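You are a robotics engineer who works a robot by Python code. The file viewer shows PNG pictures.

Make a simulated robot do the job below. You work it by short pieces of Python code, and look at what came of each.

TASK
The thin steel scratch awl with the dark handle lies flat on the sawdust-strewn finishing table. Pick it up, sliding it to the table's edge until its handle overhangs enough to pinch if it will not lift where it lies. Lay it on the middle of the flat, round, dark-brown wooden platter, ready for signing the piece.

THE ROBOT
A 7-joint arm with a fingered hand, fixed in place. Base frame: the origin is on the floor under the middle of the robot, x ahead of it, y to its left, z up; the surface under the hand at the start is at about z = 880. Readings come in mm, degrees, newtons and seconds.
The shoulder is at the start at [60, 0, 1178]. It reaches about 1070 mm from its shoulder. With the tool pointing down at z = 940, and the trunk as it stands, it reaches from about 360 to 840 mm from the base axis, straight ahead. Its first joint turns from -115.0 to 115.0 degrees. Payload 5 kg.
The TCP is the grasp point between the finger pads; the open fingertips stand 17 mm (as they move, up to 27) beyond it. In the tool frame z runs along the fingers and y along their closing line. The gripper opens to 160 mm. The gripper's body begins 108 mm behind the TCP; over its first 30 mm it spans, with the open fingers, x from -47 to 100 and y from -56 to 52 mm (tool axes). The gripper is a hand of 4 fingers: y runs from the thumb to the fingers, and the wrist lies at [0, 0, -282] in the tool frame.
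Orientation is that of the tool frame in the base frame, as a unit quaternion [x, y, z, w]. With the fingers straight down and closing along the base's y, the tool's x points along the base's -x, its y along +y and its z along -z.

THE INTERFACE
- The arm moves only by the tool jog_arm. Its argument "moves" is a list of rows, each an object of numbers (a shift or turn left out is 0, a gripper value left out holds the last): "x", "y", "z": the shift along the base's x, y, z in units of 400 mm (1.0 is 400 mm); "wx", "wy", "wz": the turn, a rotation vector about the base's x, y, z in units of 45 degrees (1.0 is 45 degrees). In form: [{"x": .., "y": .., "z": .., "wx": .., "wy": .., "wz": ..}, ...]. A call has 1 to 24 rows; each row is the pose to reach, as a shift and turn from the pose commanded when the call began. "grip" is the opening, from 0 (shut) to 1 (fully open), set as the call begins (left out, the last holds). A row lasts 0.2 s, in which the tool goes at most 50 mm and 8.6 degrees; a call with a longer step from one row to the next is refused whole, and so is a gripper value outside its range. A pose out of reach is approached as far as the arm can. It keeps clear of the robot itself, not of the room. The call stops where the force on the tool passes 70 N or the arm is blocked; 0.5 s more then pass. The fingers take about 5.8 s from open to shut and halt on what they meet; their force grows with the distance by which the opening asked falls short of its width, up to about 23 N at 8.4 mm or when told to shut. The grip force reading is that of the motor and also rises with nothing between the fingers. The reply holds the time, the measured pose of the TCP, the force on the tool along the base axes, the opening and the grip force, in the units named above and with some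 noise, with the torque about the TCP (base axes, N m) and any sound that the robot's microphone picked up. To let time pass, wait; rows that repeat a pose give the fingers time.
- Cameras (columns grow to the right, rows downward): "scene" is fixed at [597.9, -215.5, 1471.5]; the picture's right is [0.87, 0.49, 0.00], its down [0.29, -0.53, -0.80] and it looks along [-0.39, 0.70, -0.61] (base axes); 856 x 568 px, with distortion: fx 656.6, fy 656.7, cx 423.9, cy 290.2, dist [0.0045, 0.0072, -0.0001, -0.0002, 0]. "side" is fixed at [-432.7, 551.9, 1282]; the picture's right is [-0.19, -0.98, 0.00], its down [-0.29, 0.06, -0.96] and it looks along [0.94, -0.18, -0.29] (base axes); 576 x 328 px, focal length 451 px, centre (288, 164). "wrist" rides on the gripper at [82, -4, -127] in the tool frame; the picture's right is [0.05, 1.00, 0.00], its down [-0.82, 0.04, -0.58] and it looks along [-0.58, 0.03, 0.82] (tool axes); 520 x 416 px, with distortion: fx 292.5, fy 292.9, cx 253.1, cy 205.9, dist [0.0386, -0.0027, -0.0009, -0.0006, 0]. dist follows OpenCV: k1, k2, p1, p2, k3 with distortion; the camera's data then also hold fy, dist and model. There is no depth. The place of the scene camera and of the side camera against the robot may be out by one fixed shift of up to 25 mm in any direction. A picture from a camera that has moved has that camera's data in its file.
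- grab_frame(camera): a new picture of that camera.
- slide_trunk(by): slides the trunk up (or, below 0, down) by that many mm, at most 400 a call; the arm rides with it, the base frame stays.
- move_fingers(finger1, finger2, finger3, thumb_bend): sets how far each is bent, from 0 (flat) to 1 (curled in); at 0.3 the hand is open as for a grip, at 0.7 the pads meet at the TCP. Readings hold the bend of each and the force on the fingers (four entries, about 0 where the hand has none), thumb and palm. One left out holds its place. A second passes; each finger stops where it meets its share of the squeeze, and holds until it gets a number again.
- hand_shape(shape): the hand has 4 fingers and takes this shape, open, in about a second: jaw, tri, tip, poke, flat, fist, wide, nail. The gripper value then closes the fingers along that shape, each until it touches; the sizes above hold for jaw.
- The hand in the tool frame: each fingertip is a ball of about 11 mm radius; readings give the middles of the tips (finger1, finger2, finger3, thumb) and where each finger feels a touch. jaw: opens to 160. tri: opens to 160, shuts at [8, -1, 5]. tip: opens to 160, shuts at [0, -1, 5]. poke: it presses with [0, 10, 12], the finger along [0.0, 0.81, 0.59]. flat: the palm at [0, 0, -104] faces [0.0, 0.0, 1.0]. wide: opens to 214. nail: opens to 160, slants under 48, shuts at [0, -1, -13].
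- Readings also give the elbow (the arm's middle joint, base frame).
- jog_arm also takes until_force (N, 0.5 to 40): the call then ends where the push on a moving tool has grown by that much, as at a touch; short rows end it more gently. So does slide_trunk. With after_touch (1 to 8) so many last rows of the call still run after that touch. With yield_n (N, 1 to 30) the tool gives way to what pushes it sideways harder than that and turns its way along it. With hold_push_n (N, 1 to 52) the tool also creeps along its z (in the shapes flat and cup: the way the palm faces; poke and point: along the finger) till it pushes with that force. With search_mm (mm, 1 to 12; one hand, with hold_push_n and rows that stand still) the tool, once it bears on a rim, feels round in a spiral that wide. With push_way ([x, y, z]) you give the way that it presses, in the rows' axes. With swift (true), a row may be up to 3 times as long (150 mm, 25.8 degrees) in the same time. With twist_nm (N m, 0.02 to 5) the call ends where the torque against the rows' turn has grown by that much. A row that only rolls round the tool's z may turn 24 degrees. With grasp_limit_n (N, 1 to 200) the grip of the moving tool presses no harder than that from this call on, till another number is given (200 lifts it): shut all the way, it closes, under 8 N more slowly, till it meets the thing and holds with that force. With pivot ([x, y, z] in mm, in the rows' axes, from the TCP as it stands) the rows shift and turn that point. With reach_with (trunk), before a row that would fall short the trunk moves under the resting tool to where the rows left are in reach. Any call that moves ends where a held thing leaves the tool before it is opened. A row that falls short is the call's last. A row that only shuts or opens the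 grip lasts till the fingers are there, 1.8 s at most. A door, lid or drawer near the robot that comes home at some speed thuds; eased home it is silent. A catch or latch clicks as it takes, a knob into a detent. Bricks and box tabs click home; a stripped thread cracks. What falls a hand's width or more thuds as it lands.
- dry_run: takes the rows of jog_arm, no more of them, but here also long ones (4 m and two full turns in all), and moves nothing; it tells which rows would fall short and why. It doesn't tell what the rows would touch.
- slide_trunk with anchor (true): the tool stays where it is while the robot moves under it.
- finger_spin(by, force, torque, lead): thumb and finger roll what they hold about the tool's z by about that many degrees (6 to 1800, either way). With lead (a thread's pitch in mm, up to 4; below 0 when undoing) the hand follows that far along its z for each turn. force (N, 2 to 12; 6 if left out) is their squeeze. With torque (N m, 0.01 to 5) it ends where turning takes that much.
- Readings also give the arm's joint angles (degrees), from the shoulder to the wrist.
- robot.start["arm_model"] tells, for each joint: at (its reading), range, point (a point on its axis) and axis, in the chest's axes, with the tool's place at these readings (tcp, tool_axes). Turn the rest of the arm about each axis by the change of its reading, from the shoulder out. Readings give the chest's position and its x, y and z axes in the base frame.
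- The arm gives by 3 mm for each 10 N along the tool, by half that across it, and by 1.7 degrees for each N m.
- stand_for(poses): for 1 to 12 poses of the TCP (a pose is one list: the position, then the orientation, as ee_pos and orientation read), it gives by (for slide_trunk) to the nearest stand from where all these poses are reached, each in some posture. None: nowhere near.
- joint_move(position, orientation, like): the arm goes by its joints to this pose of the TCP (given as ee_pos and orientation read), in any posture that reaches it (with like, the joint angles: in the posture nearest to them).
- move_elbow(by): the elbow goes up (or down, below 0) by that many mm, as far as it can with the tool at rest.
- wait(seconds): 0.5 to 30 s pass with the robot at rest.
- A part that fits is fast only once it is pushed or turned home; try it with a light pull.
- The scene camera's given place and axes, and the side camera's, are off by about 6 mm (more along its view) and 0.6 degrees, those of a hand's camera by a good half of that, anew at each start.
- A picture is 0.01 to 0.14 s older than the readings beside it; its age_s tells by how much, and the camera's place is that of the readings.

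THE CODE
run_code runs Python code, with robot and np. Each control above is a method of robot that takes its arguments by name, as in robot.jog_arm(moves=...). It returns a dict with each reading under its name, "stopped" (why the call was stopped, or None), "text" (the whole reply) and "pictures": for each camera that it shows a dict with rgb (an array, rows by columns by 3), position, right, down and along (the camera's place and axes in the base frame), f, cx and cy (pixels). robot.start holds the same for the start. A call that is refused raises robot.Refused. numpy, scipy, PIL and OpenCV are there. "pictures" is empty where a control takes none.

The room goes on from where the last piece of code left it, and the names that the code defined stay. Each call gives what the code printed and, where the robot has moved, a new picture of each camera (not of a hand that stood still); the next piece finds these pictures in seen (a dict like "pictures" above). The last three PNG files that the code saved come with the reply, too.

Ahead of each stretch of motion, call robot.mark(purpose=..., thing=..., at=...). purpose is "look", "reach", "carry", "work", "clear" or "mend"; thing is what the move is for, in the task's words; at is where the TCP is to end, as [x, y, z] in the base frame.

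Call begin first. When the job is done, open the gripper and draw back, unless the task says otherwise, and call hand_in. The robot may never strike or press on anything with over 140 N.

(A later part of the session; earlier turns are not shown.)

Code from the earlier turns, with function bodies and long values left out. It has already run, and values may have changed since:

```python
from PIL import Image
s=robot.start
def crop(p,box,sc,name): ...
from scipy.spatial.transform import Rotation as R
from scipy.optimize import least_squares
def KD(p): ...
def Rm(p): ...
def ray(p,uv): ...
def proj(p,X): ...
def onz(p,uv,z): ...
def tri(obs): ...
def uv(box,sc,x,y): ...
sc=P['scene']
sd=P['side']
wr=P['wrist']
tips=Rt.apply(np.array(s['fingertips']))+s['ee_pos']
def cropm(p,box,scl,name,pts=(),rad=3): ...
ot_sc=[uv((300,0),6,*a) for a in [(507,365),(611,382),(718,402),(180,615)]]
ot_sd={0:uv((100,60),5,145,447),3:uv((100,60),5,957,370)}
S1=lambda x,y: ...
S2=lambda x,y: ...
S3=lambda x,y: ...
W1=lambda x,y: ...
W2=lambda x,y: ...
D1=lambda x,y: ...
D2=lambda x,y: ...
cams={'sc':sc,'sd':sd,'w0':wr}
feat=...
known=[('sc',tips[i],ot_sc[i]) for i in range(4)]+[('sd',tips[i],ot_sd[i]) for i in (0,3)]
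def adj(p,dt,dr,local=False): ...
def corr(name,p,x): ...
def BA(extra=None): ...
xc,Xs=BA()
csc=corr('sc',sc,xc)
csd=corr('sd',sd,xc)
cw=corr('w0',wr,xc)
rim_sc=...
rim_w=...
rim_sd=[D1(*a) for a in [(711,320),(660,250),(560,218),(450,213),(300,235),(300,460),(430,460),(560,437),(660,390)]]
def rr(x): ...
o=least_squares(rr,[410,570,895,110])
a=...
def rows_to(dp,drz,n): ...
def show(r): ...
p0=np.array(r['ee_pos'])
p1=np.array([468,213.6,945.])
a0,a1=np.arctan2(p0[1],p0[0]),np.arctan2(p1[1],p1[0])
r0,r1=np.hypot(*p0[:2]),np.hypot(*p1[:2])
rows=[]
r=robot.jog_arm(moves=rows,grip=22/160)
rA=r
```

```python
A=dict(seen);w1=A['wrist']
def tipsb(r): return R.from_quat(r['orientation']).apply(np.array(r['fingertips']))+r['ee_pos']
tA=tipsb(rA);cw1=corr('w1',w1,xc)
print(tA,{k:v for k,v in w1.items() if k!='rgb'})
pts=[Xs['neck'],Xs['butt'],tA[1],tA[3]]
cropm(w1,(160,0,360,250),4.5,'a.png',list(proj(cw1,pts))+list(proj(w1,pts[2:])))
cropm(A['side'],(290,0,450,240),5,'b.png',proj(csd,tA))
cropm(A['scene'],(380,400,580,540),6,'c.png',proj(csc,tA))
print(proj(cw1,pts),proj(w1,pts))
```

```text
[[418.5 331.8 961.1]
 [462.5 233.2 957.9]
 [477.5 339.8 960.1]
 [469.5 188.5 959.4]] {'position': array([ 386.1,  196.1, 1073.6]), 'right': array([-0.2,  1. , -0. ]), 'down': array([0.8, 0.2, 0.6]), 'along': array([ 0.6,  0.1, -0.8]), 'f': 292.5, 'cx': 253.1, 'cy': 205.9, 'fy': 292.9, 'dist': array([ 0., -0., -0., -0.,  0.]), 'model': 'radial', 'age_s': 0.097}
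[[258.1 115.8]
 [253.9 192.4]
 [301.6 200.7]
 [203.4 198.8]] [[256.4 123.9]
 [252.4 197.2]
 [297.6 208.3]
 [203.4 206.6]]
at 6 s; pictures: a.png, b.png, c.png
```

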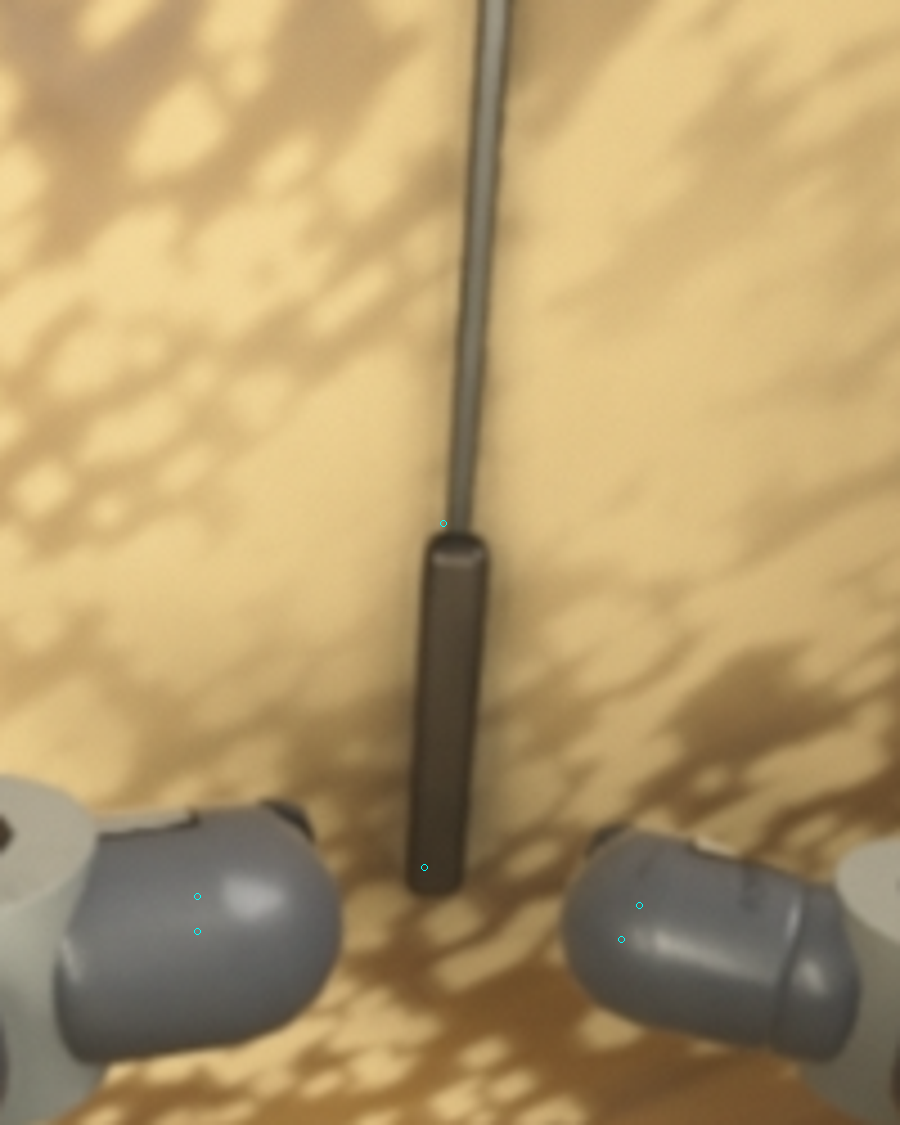

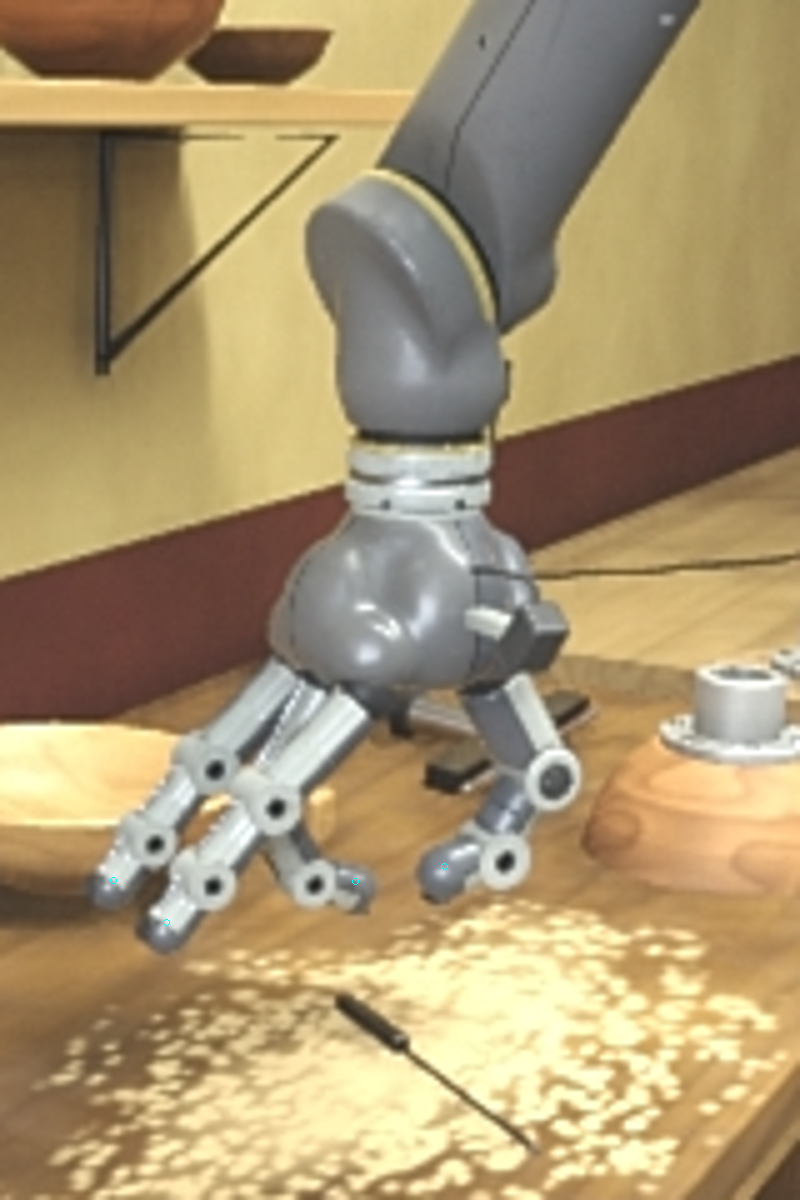

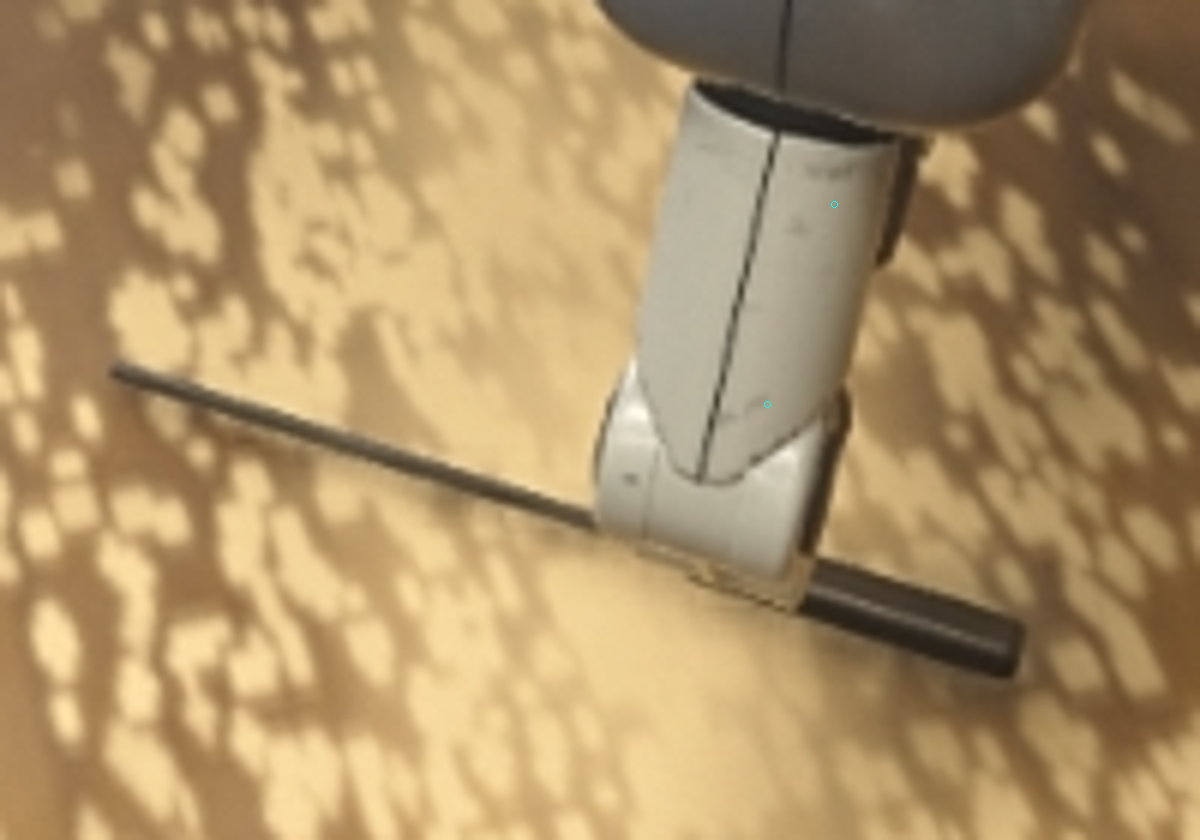

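```python
W3=lambda x,y:uv((160,0),4.5,x,y);D3=lambda x,y:uv((290,0),5,x,y)
cams['w1']=w1
feat['neck']['w1']=W3(457,545);feat['butt']['w1']=W3(434,885)
known+= [('w1',tA[1],W3(662,927)),('w1',tA[3],W3(226,927)),('w1',tA[1],W3(662,927)),('w1',tA[3],W3(226,927)),
 ('sd',tA[0],D3(162,928)),('sd',tA[2],D3(108,887)),('sd',tA[1],D3(354,887)),('sd',tA[3],D3(444,872)),
 ('w0',tips[0],W2(922,275)),('w0',tips[1],W2(866,385)),('w0',tips[2],W2(820,472))]
xc,Xs=BA(lambda X:[(X['neck'][2]-X['butt'][2])/1.0,(X['neck'][2]-X['ring'][2]-4)/1.5])
csc=corr('sc',sc,xc);csd=corr('sd',sd,xc);cw=corr('w0',wr,xc);cw1=corr('w1',w1,xc)
for c,X,u in known: print(c,proj(corr(c,cams[c],xc),X)[0]-u)
z=Xs['neck'][2]
Rt=R.from_quat(rA['orientation'])
for c in(cw1,w1):
    L=[onz(c,W3(*a),z) for a in [(495,2),(457,545),(434,885),(422,600),(485,600)]]
    print(np.array(L),Rt.inv().apply(np.array(L)-rA['ee_pos']),np.degrees(np.arctan2(*(L[2]-L[0])[1::-1])))
o=least_squares(rr,[410,570,895,110]);print('platter',o.x)
```

```text
cost 21.471465355523055 [-2.4 16.2  0.1  1.1  1.1  3.7 -0.1  0.3  0.1 -1.3  0.2 -3.7  0.1  0.1
  0.1 -3.3  1.1  5.3  0.3 -0.1 -0.1]
p1 [394.7 513.6 900.4] [1.2 1.1 1.2]
p2 [409.6 615.9 899.8] [1.4 1.6 1.6]
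p3 [362.1 542.  900.3] [1.2 1.4 1.4]
p4 [340.7 621.6 900.6] [1.3 1.4 1.5]
p5 [429.4 578.1 900.3] [1.4 1.6 1.5]
p6 [381.1 573.3 900.6] [1.3 1.4 1.5]
p7 [478.6 534.  900.3] [1.4 1.6 1.6]
tin [167.2 452.6 926.3] [1.  0.9 1. ]
cap [ 197.1  651.  1070.4] [0.9 0.7 0.9]
cup [ 46.8 559.5 939.5] [0.9 0.8 1.2]
ring [217.5 574.6 879.2] [1.2 1.2 1.4]
tip [341.9 194.8 882.7] [1.2 1.1 1.5]
neck [452.5 211.1 884.2] [0.8 0.6 1.5]
butt [509.9 219.6 884.3] [1.1 0.6 1.5]
sc [ 1.5 -0.3]
sc [0.2 0.2]
sc [0.6 1.1]
sc [ 1. -0.]
sd [-0.1 -0.1]
sd [-0.2 -0.3]
w1 [-0.5 -1.2]
w1 [-1.4 -2.7]
w1 [-0.5 -1.2]
w1 [-1.4 -2.7]
sd [ 0.5 -0.4]
sd [ 0.8 -0.4]
sd [ 0.  -0.2]
sd [-0. -0.]
w0 [0.7 2.7]
w0 [-0.2  0.6]
w0 [-0.1  0.8]
[[391.1 202.3 884.2]
 [452.6 211.2 884.2]
 [510.  219.7 884.2]
 [461.5 207.9 884.2]
 [459.7 217.  884.2]] [[ 75.3   0.8  61.7]
 [ 13.1   0.7  61.5]
 [-44.9   0.7  61.3]
 [  4.8  -3.9  61.5]
 [  5.2   5.3  61.5]] 8.29410559446622
[[385.6 204.4 884.2]
 [448.2 213.5 884.2]
 [506.5 222.1 884.2]
 [457.3 210.1 884.2]
 [455.5 219.3 884.2]] [[ 80.4   3.6  61.8]
 [ 17.1   3.5  61.5]
 [-41.8   3.6  61.3]
 [  8.6  -1.1  61.5]
 [  9.1   8.3  61.5]] 8.352219273903597
platter [408.1 576.8 897.9 115.4]
at 6 s; pictures: none, as the robot has not moved
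```

```python
robot.mark(purpose="reach",thing="scratch awl",at=[465,213.6,880])
def row(d,wz=0): return dict(x=d[0]/400,y=d[1]/400,z=d[2]/400,wz=wz/45)
dxy=Rt.apply([0.5,1.2,0])
rows=[row([dxy[0]*min(1,2*f),dxy[1]*min(1,2*f),-58*f]) for f in (0.15,0.42,0.7,0.9,1.0)]
r=robot.jog_arm(moves=rows);print(r['ee_pos'],r['force'],r['stopped'])
r=robot.jog_arm(moves=[row([0,0,-2*i]) for i in range(1,8)],until_force=3);show(r);rB=r
```

```text
[467.1, 215.0, 886.1] [0.7, 0.6, 0.0] None
clock: 8.9
ee_pos: [465.9, 213.6, 878.4]
orientation: [-0.073, 0.997, 0.0, -0.002]
force: [0.5, -0.7, 2.6]
wrist_torque: [0.04, 0.0, -0.01]
opening: 21.8
finger_force: 0.0
shape: nail
bend: [0.02, 0.7, 0.02, 0.55]
finger forces: [0.0, 0.8, 0.0, 0.0, 1.0, 0.0]
fingertips: [[29.6, 124.9, -15.3], [0.4, 21.0, -12.3], [-30.0, 124.3, -14.6], [0.0, -24.3, -13.8]]
touch: [-, [-1.5, 18.6, -1.6], -, [0.2, -23.5, -1.1]]
joint angles: [-33.3, 31.9, -6.2, 119.6, -2.0, 33.6, -84.8]
elbow: [262.7, 127.7, 1486.4]
joints allow a turn about the tool's z of: [340.0, -130.0]
trunk travel left (down, up): [-787.0, 203.0]
chest position: [-0.2, -0.2, 1178.3]
chest axes: [[1.0, 0.0, 0.0], [0.0, 1.0, 0.0], [0.0, 0.0, 1.0]]
stopped in row 6: the force on the tool changed by as much as was asked; the commanded pose now lies on the row's line, as far along as the tool got
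at 9 s; pictures: scene, wrist, side
```

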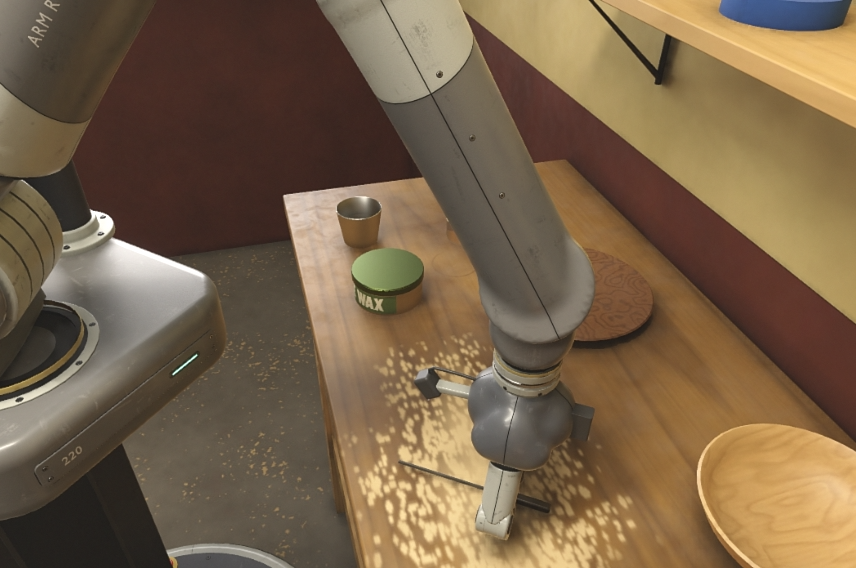

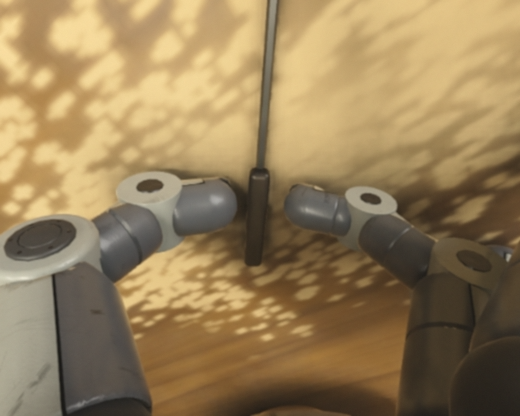

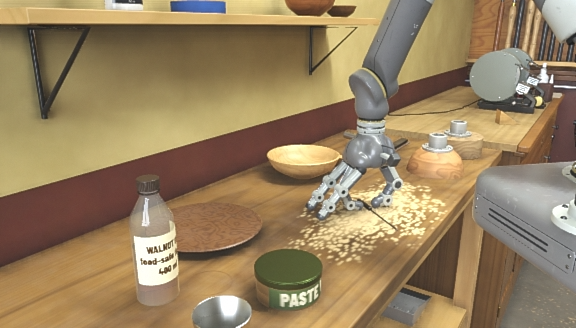

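```python
B=dict(seen)
r=robot.jog_arm(moves=[row([0,0,0])]*2,grip=0,grasp_limit_n=5,hold_push_n=3);show(r);rC=r
```

```text
clock: 10.6
ee_pos: [466.7, 215.3, 879.1]
orientation: [-0.073, 0.997, 0.007, -0.001]
force: [-0.3, 2.4, 6.4]
mean force: [-0.47, 0.89, 3.13]
wrist_torque: [0.62, 0.12, 0.04]
opening: 5.5
finger_force: 5.2
shape: nail
bend: [0.1, 0.74, 0.1, 0.59]
finger forces: [2.7, 3.4, 2.8, 0.0, 3.2, 0.1]
fingertips: [[30.0, 115.6, -8.3], [0.2, 11.8, -11.7], [-29.9, 116.2, -8.1], [-0.4, -17.0, -14.8]]
touch: [[30.5, 115.9, 1.8], [0.0, 2.7, -9.5], [-29.8, 115.9, 0.4], [-0.2, -6.4, -8.3]]
joint angles: [-32.1, 31.7, -5.3, 119.8, -1.2, 33.3, -85.8]
elbow: [261.2, 121.2, 1487.9]
joints allow a turn about the tool's z of: [340.0, -130.0]
trunk travel left (down, up): [-787.0, 203.0]
chest position: [-0.4, -0.1, 1178.3]
chest axes: [[1.0, 0.0001, 0.0002], [-0.0001, 1.0, -0.0002], [-0.0002, 0.0002, 1.0]]
at 11 s; pictures: scene, wrist, side
```

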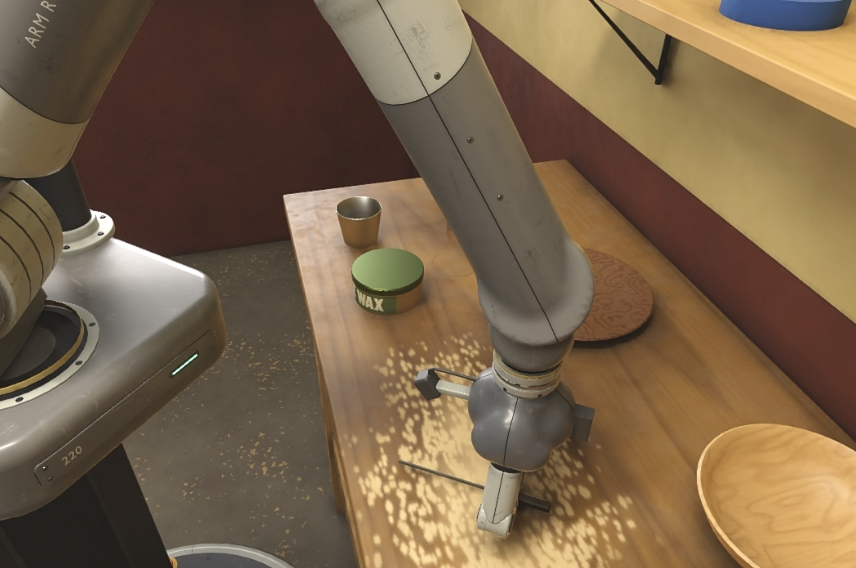

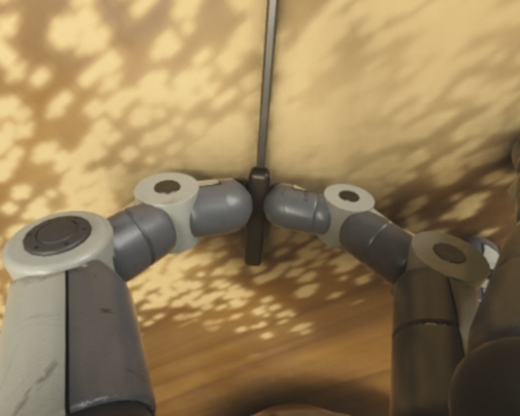

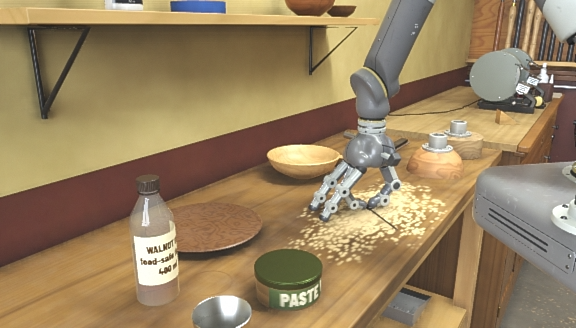

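```python
C=dict(seen)
robot.mark(purpose="carry",thing="scratch awl",at=[466,214,919])
r=robot.jog_arm(moves=[row([0,0,8*i]) for i in range(1,6)]);show(r);rD=r
```

```text
clock: 12.0
ee_pos: [466.7, 213.6, 917.6]
orientation: [-0.074, 0.997, 0.0, -0.001]
force: [0.5, -0.3, -0.7]
wrist_torque: [0.01, -0.01, 0.02]
opening: 2.0
finger_force: 5.4
shape: nail
bend: [0.23, 0.74, 0.23, 0.86]
finger forces: [0.1, 4.5, 0.0, 0.0, 4.4, 0.0]
fingertips: [[29.9, 99.5, 1.4], [0.4, 10.4, -11.6], [-29.6, 100.2, 1.7], [-0.2, -16.5, -13.2]]
touch: [-, [-0.4, 3.2, -2.9], -, [-0.3, -6.9, -1.9]]
joint angles: [-33.6, 26.9, -6.7, 119.8, -4.7, 39.0, -85.3]
elbow: [237.0, 112.1, 1505.1]
joints allow a turn about the tool's z of: [350.0, -130.0]
trunk travel left (down, up): [-787.0, 203.0]
chest position: [-0.3, -0.1, 1178.2]
chest axes: [[1.0, 0.0, 0.0001], [0.0, 1.0, -0.0001], [-0.0001, 0.0001, 1.0]]
at 12 s; pictures: scene, wrist, side
```

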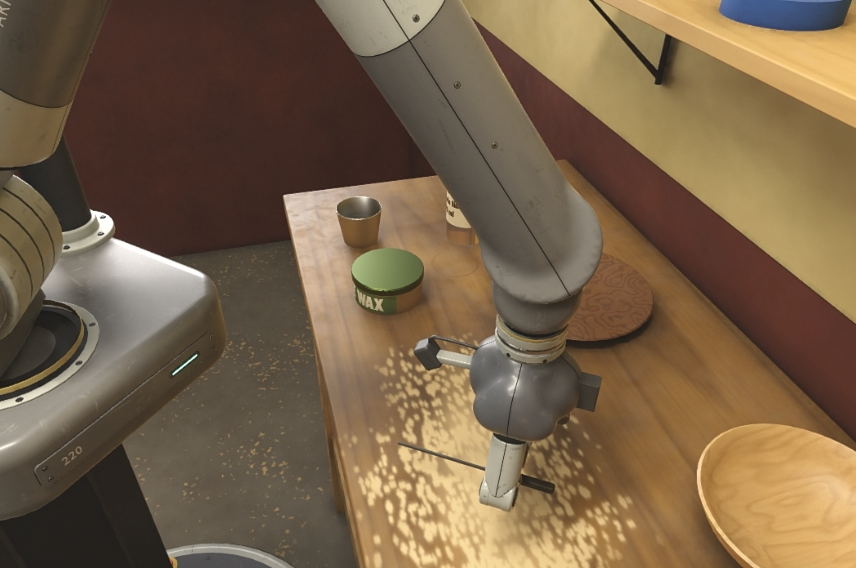

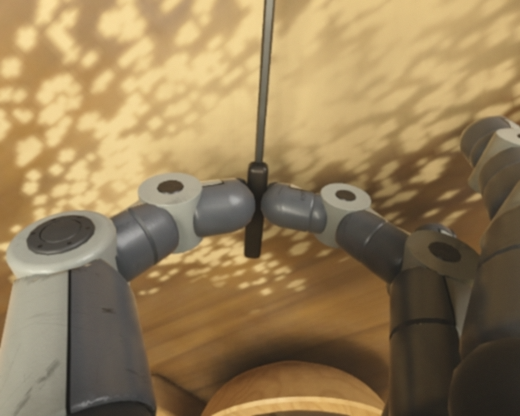

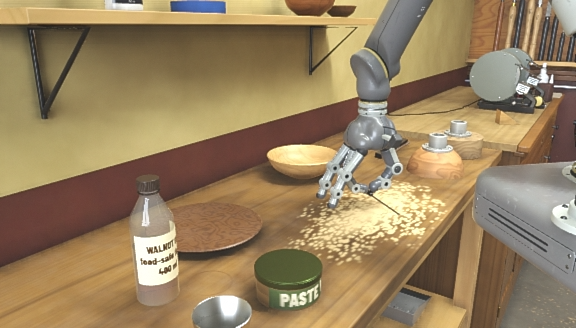

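```python
Dd=dict(seen);tD=tipsb(rD)
cropm(Dd['side'],(310,140,420,230),10,'b.png',proj(csd,tD))
cropm(Dd['scene'],(380,400,580,540),6,'c.png',proj(csc,tD))
ims=[Image.fromarray(x['wrist']['rgb']).crop((200,120,320,280)).resize((600,800),Image.BICUBIC) for x in (C,Dd)]
im=Image.new('RGB',(1200,800));im.paste(ims[0],(0,0));im.paste(ims[1],(600,0));im.save('a.png')
```

```text
at 12 s; pictures: b.png, c.png, a.png
```

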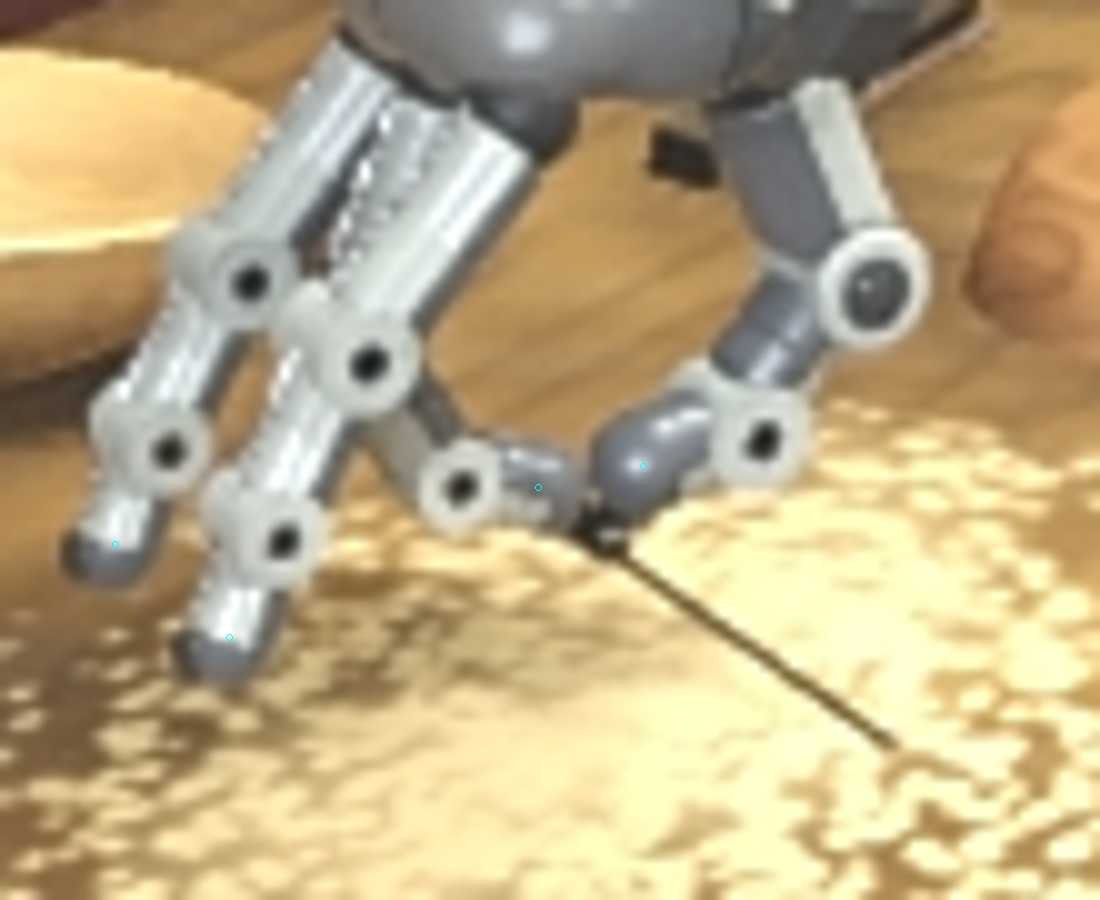

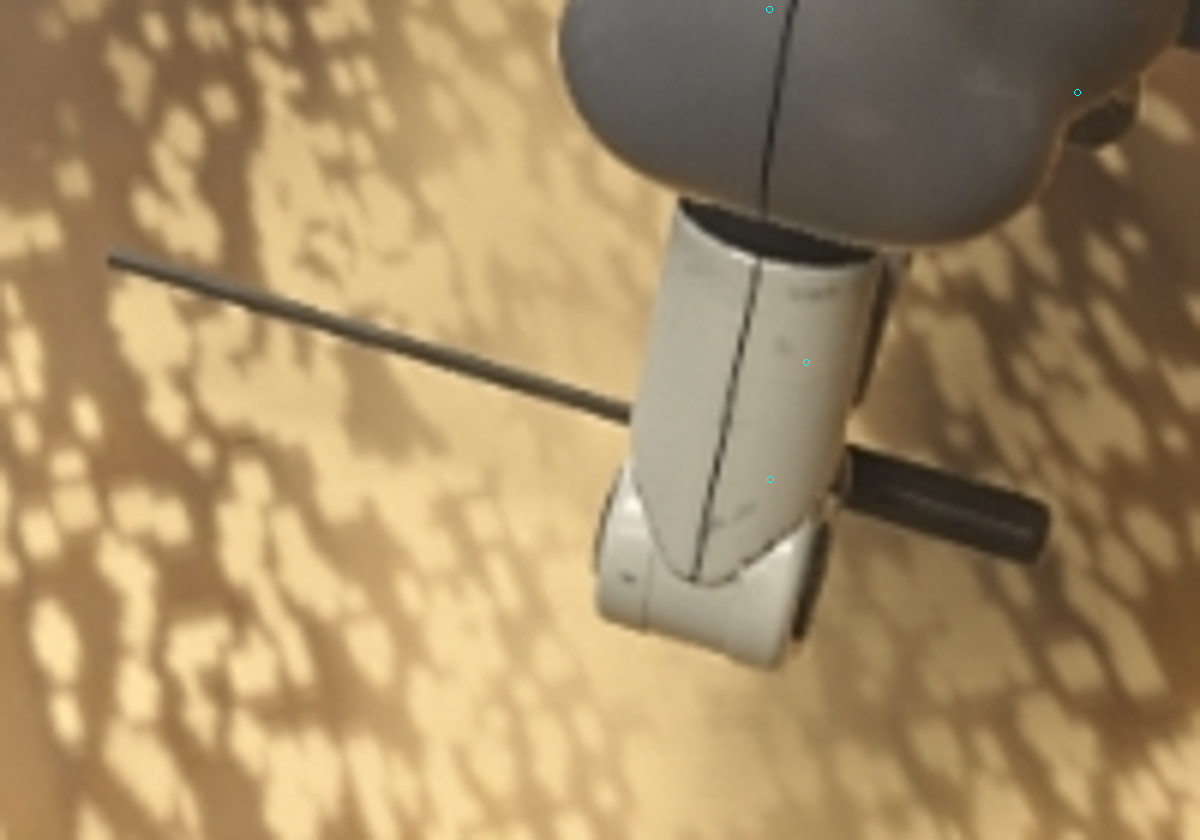

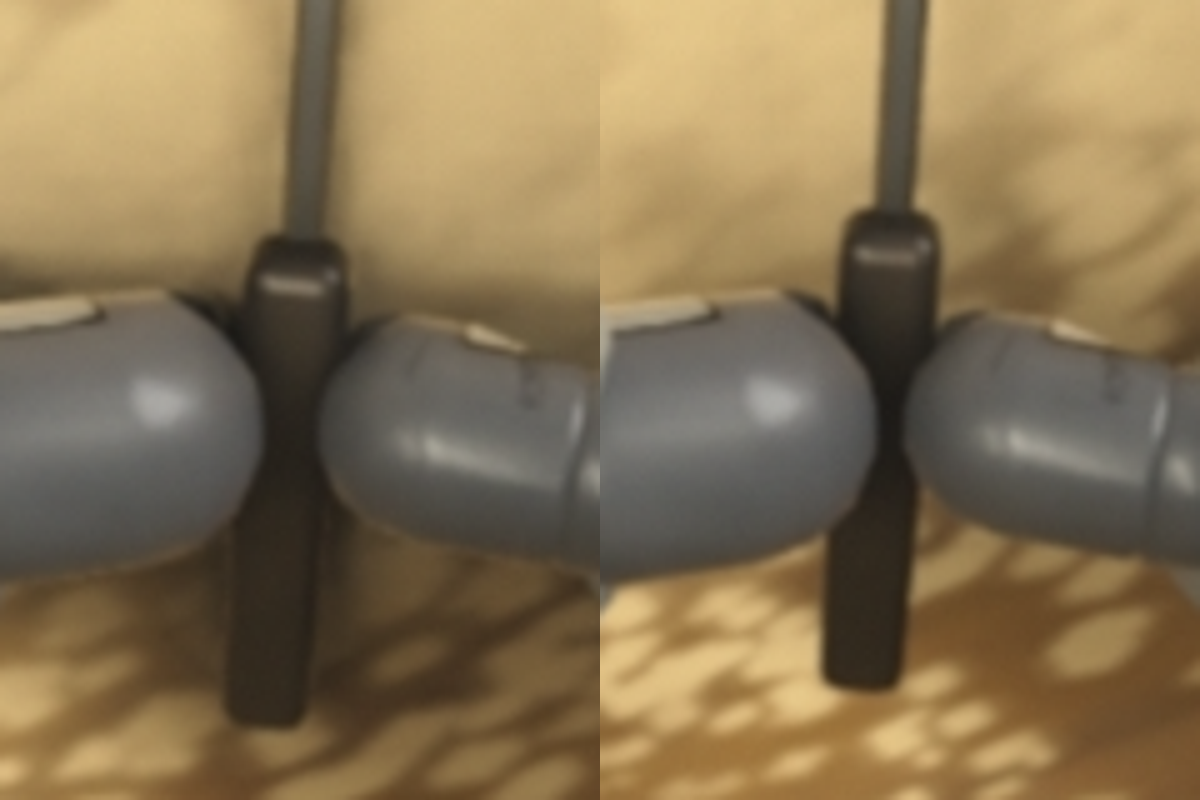

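```python
D4=lambda x,y:uv((310,140),10,x,y);S4=lambda x,y:uv((380,400),6,x,y);W4=lambda x,y:uv((200,120),5,x-600,y)
RD=R.from_quat(rD['orientation']);pD=np.array(rD['ee_pos']);cwD=corr('w',Dd['wrist'],xc)
T=lambda X:RD.inv().apply(X-pD)
for n,o in [('tip',[(csc,S4(108,260)),(csd,D4(900,748))]),('butt',[(csc,S4(1044,535)),(cwD,W4(862,675))]),('neck',[(csd,D4(612,545)),(cwD,W4(891,228))]),
  ('thumb knuckle',[(csd,D4(765,440)),(cwD,(170,187))]),('f2 knuckle',[(csd,D4(461,487)),(cwD,(345,195))])]:
    X,e=tri(o);print(n,X,T(X),e)
am=s['arm_model'];q0=np.array(am['at']);pt=np.array(am['point']);ax=np.array(am['axis']);ch=np.array([0,0,1178.2])
def fk(q):
    M=np.eye(3);t=np.zeros(3);P_=[];A_=[]
    for i in range(7):
        P_.append(M@pt[i]+t+ch);A_.append(M@ax[i])
        Ri=R.from_rotvec(ax[i]/np.linalg.norm(ax[i])*np.radians(q[i]-q0[i])).as_matrix()
        t=t+M@(pt[i]-Ri@pt[i]);M=M@Ri
    return M@np.array(am['tcp'])+t+ch,M@np.array(am['tool_axes']).T,np.array(P_),np.array(A_)
qD=np.array(rD['joint angles']);f=fk(qD);print(f[0],f[2],f[3].round(2).tolist())
w=f[2][5];d=f[3][4]
print('px/mm scene',656/((w-csc['position'])@csc['along']),656/((w-100*d-csc['position'])@csc['along']),'side',450/((w-csd['position'])@csd['along']))
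cropm(Dd['scene'],(340,40,660,380),3,'a.png',proj(csc,[w-d*k for k in(0,50,100,150)]))
cropm(Dd['side'],(320,0,450,130),7,'b.png',proj(csd,[w-d*k for k in(0,50,100,150)]))
def ik(p,Rr,qs):
    def res(q):
        f=fk(q);return np.r_[f[0]-p,300*R.from_matrix(f[1]@Rr.as_matrix().T).as_rotvec(),0.01*(q-qs),0.05*(q[2]-qs[2])]
    return least_squares(res,qs).x
n=np.array([.714,.7,0]);PC=np.array([408.3,576.5,899.5])
def clear(q):
    f=fk(q);w=f[2][5];d=f[3][4];L=np.array([w-d*k for k in range(0,300,5)]+[w+f[3][6]*k for k in range(0,100,5)])
    dn=np.maximum(707-L@n,0);dz=np.maximum(np.maximum(1279-L[:,2],L[:,2]-1302),0);return np.hypot(dn,dz).min()
for yaw in (0,-25,-54,-80):
  for tilt in (0,6):
    Rr=R.from_euler('z',yaw,degrees=True)*RD*R.from_euler('x',-tilt,degrees=True)
    p=PC-Rr.apply([30,-2,4])
    print(yaw,tilt,p,[round(clear(ik(p+[0,0,h],Rr,qD))) for h in (0,15,30)],ik(p,Rr,qD),Rr.apply([30,100,1.5])[2].round(1))
```

```text
tip [342.6 192.3 916. ] [125.9  -2.7   1.9] [1.1, 1.1]
butt [511.1 218.2 919.6] [-44.6  -2.   -2.1] [0.5, 0.5]
neck [454.4 210.1 918.4] [12.7 -1.7 -0.7] [0.1, 0.1]
thumb knuckle [460.6 173.5 938.8] [ 12.  -38.8 -21.1] [0.9, 0.9]
f2 knuckle [451.8 247.4 936. ] [  9.8  35.7 -18.4] [0.6, 0.6]
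[466.4 213.2 918. ] [[  60.    -0.3 1078.3]
 [  60.    -0.3 1178.3]
 [ 103.8   28.7 1281.8]
 [ 237.5  112.  1505.5]
 [ 330.3  155.6 1422.5]
 [ 466.4  213.5 1199.8]
 [ 466.4  213.4 1129.8]] [[0.0, 0.0, -1.0], [-0.55, 0.83, 0.0], [0.38, 0.25, 0.89], [-0.46, 0.88, -0.05], [0.51, 0.22, -0.83], [-0.2, 0.84, -0.5], [0.0, -0.0, -1.0]]
px/mm scene 1.3037171055138101 1.4330848026871015 side 0.48163973019904793
0 0 [437.7 582.9 903.4] [71, 60, 48] [-60.8  56.   -6.7  66.7 -11.9  67.8 -63.7] -1.4
0 6 [437.7 582.5 903.6] [79, 68, 56] [-59.2  52.7  -6.4  73.3  -3.7  58.9 -66.2] 9.0
-25 0 [437.6 569.9 903.4] [75, 64, 52] [-60.6  54.3  -7.2  70.1 -10.7  65.8 -39.1] -1.4
-25 6 [437.5 569.5 903.6] [88, 77, 65] [-60.2  50.3  -7.1  78.1  -4.1  54.2 -38.7] 9.0
-54 0 [430.8 556.5 903.4] [81, 70, 59] [-61.1  52.1  -7.9  74.5  -9.3  63.1  -9.9] -1.4
-54 6 [430.4 556.2 903.6] [98, 87, 76] [-62.2  48.3  -8.2  82.3  -6.5  51.3  -5.7] 9.0
-80 0 [419.7 548.7 903.4] [88, 77, 66] [-62.1  50.4  -8.5  78.   -8.1  61.   16.6] -1.4
-80 6 [419.3 548.5 903.6] [105, 94, 82] [-64.5  47.5  -9.   84.   -9.5  51.6  23.7] 9.0
at 12 s; pictures: a.png, b.png
```

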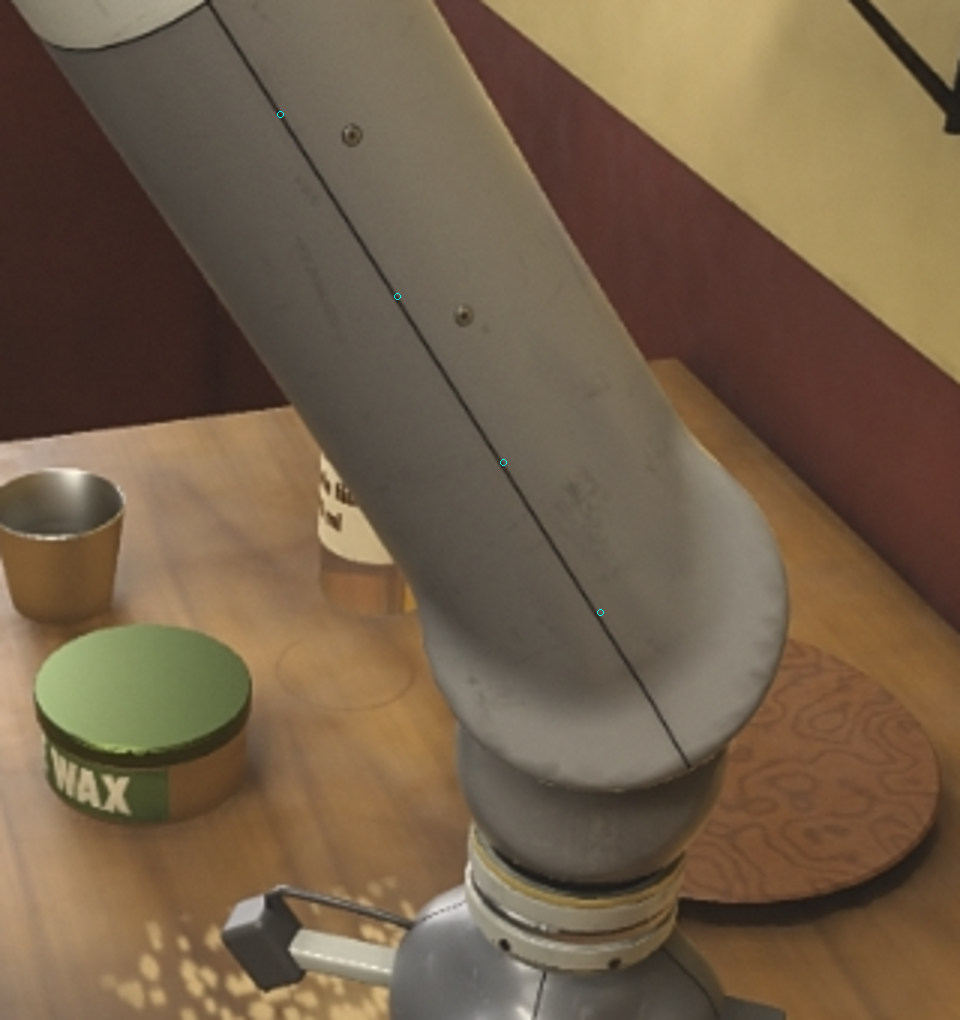

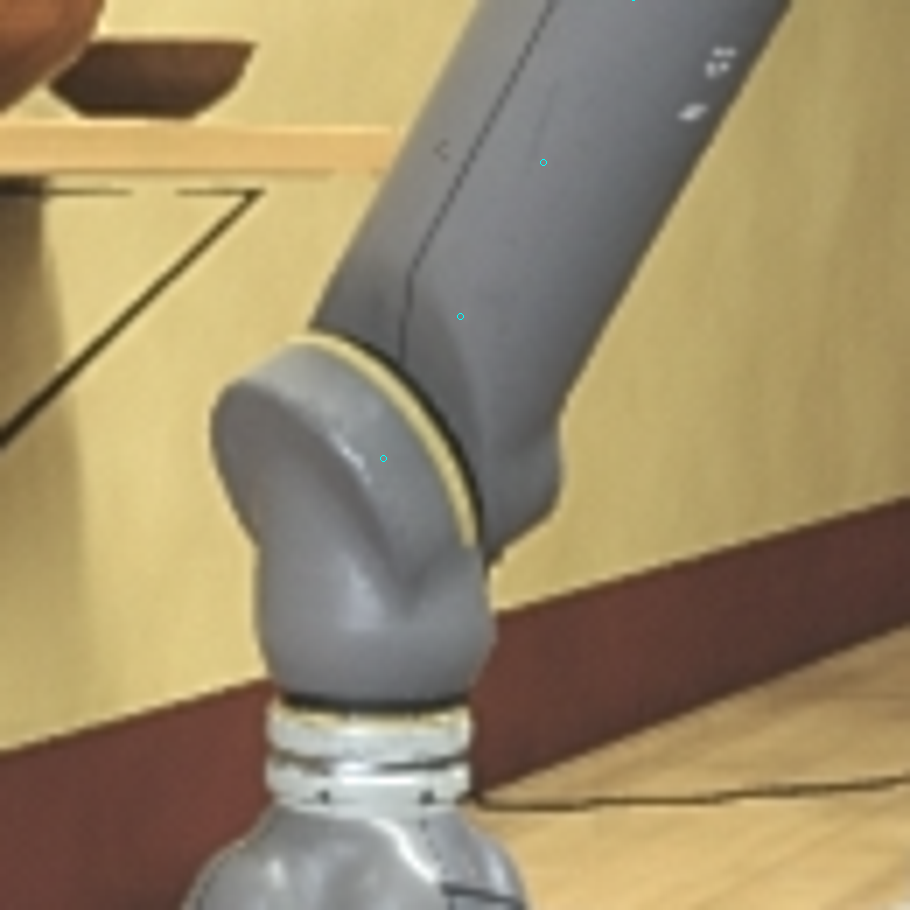

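```python
Rg=R.from_euler('z',-54,degrees=True)*RD*R.from_euler('x',-7,degrees=True)
pg=PC-Rg.apply([36,-2,3.5]);pa=pg+[0,0,14]
print(pg)
robot.mark(purpose="carry",thing="scratch awl",at=[round(float(v),1) for v in pg])
rv=np.degrees((Rg*RD.inv()).as_rotvec())
rows=[];q=qD;cl=[]
for t in np.linspace(0,1,19)[1:]:
    u=t*t*(3-2*t);p=pD+(pa-pD)*u;p[2]+=20*np.sin(np.pi*t)**1.0
    d=p-pD;rows.append(dict(x=d[0]/400,y=d[1]/400,z=d[2]/400,wx=rv[0]*u/45,wy=rv[1]*u/45,wz=rv[2]*u/45))
    Ru=R.from_rotvec(np.radians(rv*u))*RD;q=ik(p,Ru,q);cl.append((round(clear(q)),round((p+Ru.apply([126,-2,4]))[2])))
print(cl)
dr=robot.dry_run(moves=rows)['text'];print(dr)
if 'every row is in reach' in dr and min(c[0] for c in cl)>70:
    r=robot.jog_arm(moves=rows);show(r);rE=r
```

```text
[434.6 551.9 903.1]
[(235, 917), (229, 920), (222, 923), (212, 926), (200, 928), (188, 930), (174, 931), (161, 931), (147, 932), (134, 931), (122, 931), (111, 929), (103, 928), (96, 925), (92, 923), (90, 920), (90, 917), (92, 913)]
every row is in reach
fingertips at the last pose, as now bent (base frame): [[484.0, 643.0, 928.0], [440.0, 558.0, 930.0], [526.0, 600.0, 928.0], [421.0, 540.0, 929.0]]
clock: 16.1
ee_pos: [433.8, 552.9, 917.0]
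orientation: [0.388, 0.92, 0.056, 0.025]
force: [-0.2, -0.1, -0.1]
wrist_torque: [-0.03, -0.02, -0.03]
opening: 1.9
finger_force: 5.1
shape: nail
bend: [0.23, 0.74, 0.23, 0.86]
finger forces: [0.1, 4.6, 0.0, 0.1, 4.5, 0.0]
fingertips: [[29.9, 99.5, 1.4], [0.2, 10.3, -10.3], [-29.6, 100.2, 1.7], [-0.2, -16.5, -13.2]]
touch: [-, [0.1, 3.3, -3.3], -, [0.7, -6.6, -2.7]]
joint angles: [-68.5, 47.4, -17.8, 83.8, 2.7, 51.6, -12.0]
elbow: [187.5, 280.7, 1410.5]
joints allow a turn about the tool's z of: [230.0, -190.0]
trunk travel left (down, up): [-787.0, 203.0]
chest position: [-0.2, -0.1, 1178.2]
chest axes: [[1.0, 0.0, 0.0], [0.0, 1.0, -0.0001], [0.0, 0.0001, 1.0]]
at 16 s; pictures: scene, wrist, side
```

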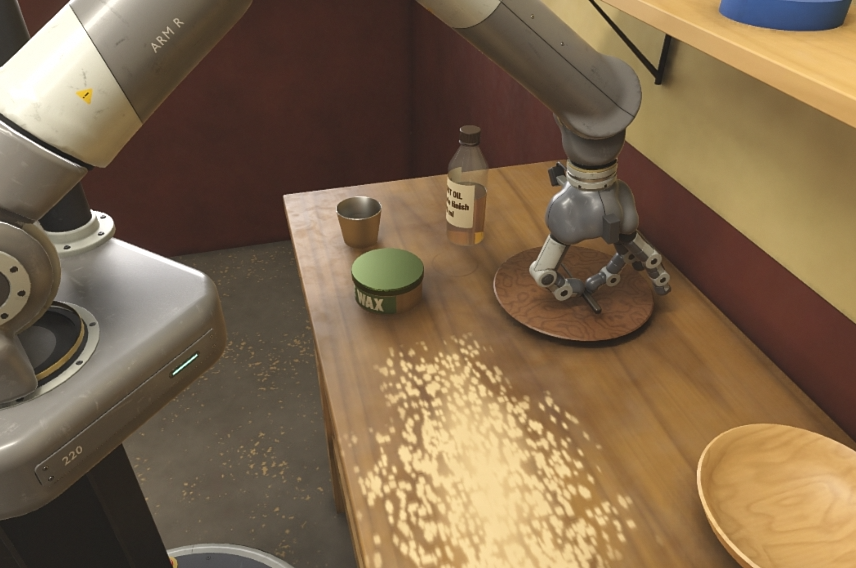

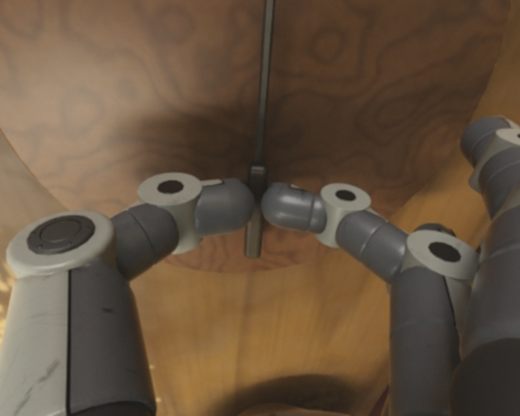

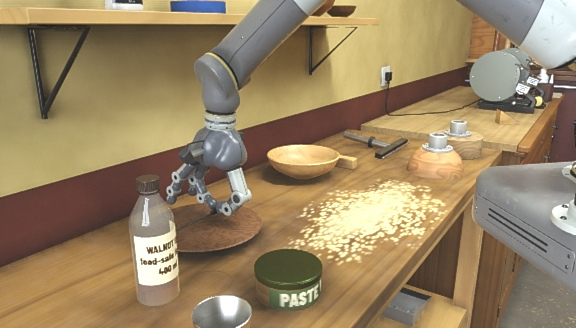

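```python
E=dict(seen);cwE=corr('w',E['wrist'],xc)
th=np.linspace(0,2*np.pi,73);rim=PC+np.c_[115.4*np.cos(th),115.4*np.sin(th),0*th-1]
cropm(E['wrist'],(0,0,520,300),2.4,'a.png',list(proj(cwE,rim))+list(proj(cwE,[PC]+[Xs['p%d'%i] for i in range(1,8)])))
print(tri([(cwE,(328,43)),(csc,feat['p2']['sc']),(cw,feat['p2']['w0'])]),tri([(cwE,(124,149)),(csc,feat['p1']['sc']),(cw,feat['p1']['w0'])]))
```

```text
(array([410.1, 616.1, 899.8]), [0.8, 0.6, 0.2]) (array([387.7, 515.1, 900.9]), [9.9, 6.6, 5.2])
at 16 s; pictures: a.png
```

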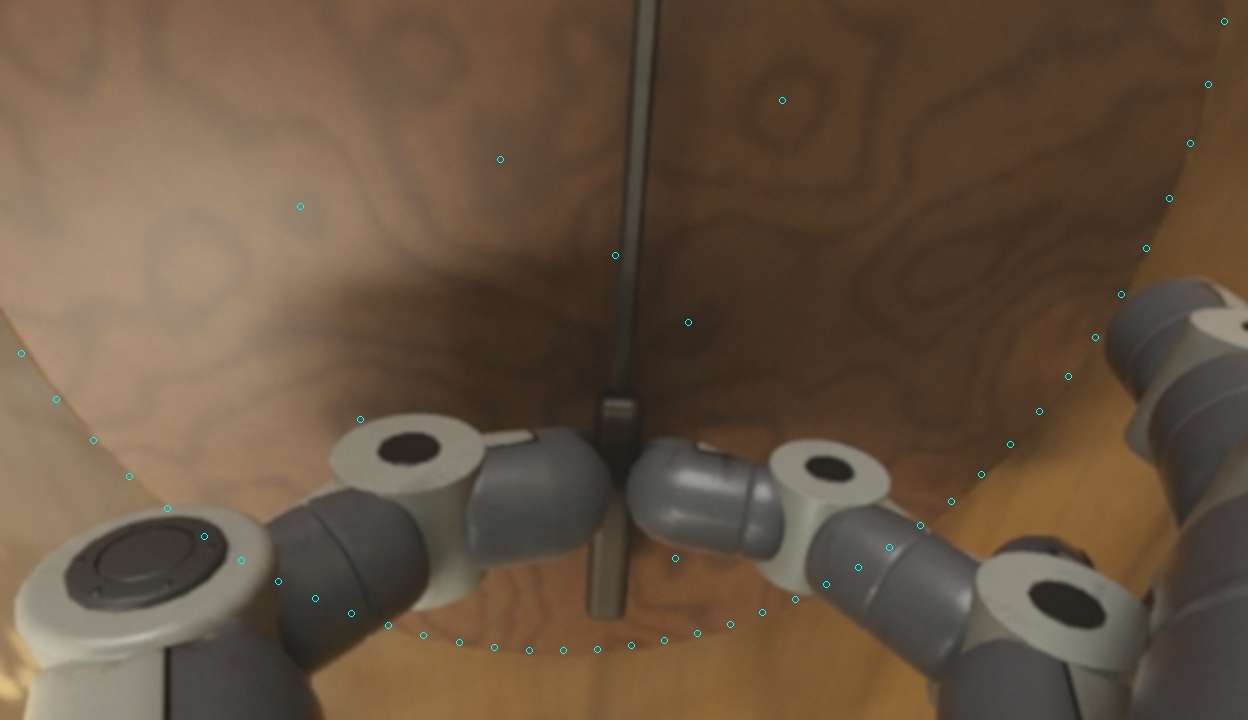

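```python
r=robot.jog_arm(moves=[row([0,0,-z]) for z in (4,8,10.5,12.5,14,15.5,17,18.5,20,21.5)],until_force=2);show(r);rF=r
```

```text
clock: 17.6
ee_pos: [434.1, 551.9, 905.2]
orientation: [0.388, 0.92, 0.055, 0.025]
force: [-0.4, 0.0, 0.7]
wrist_torque: [-0.01, 0.03, 0.0]
opening: 2.0
finger_force: 4.7
shape: nail
bend: [0.23, 0.74, 0.23, 0.86]
finger forces: [0.0, 4.8, 0.0, 0.0, 4.7, 0.1]
fingertips: [[29.9, 99.5, 1.4], [0.2, 10.3, -10.3], [-29.6, 100.2, 1.7], [-0.2, -16.5, -13.2]]
touch: [-, [0.2, 2.6, -3.2], -, [-0.2, -7.2, -2.1]]
joint angles: [-69.0, 48.6, -18.6, 83.8, 4.5, 50.7, -12.7]
elbow: [184.2, 288.5, 1404.4]
joints allow a turn about the tool's z of: [230.0, -190.0]
trunk travel left (down, up): [-787.0, 203.0]
chest position: [-0.2, -0.0, 1178.0]
chest axes: [[1.0, 0.0, 0.0], [0.0, 1.0, -0.0002], [0.0, 0.0002, 1.0]]
stopped in row 5: the force on the tool changed by as much as was asked; the commanded pose now lies on the row's line, as far along as the tool got
at 18 s; pictures: scene, wrist, side
```

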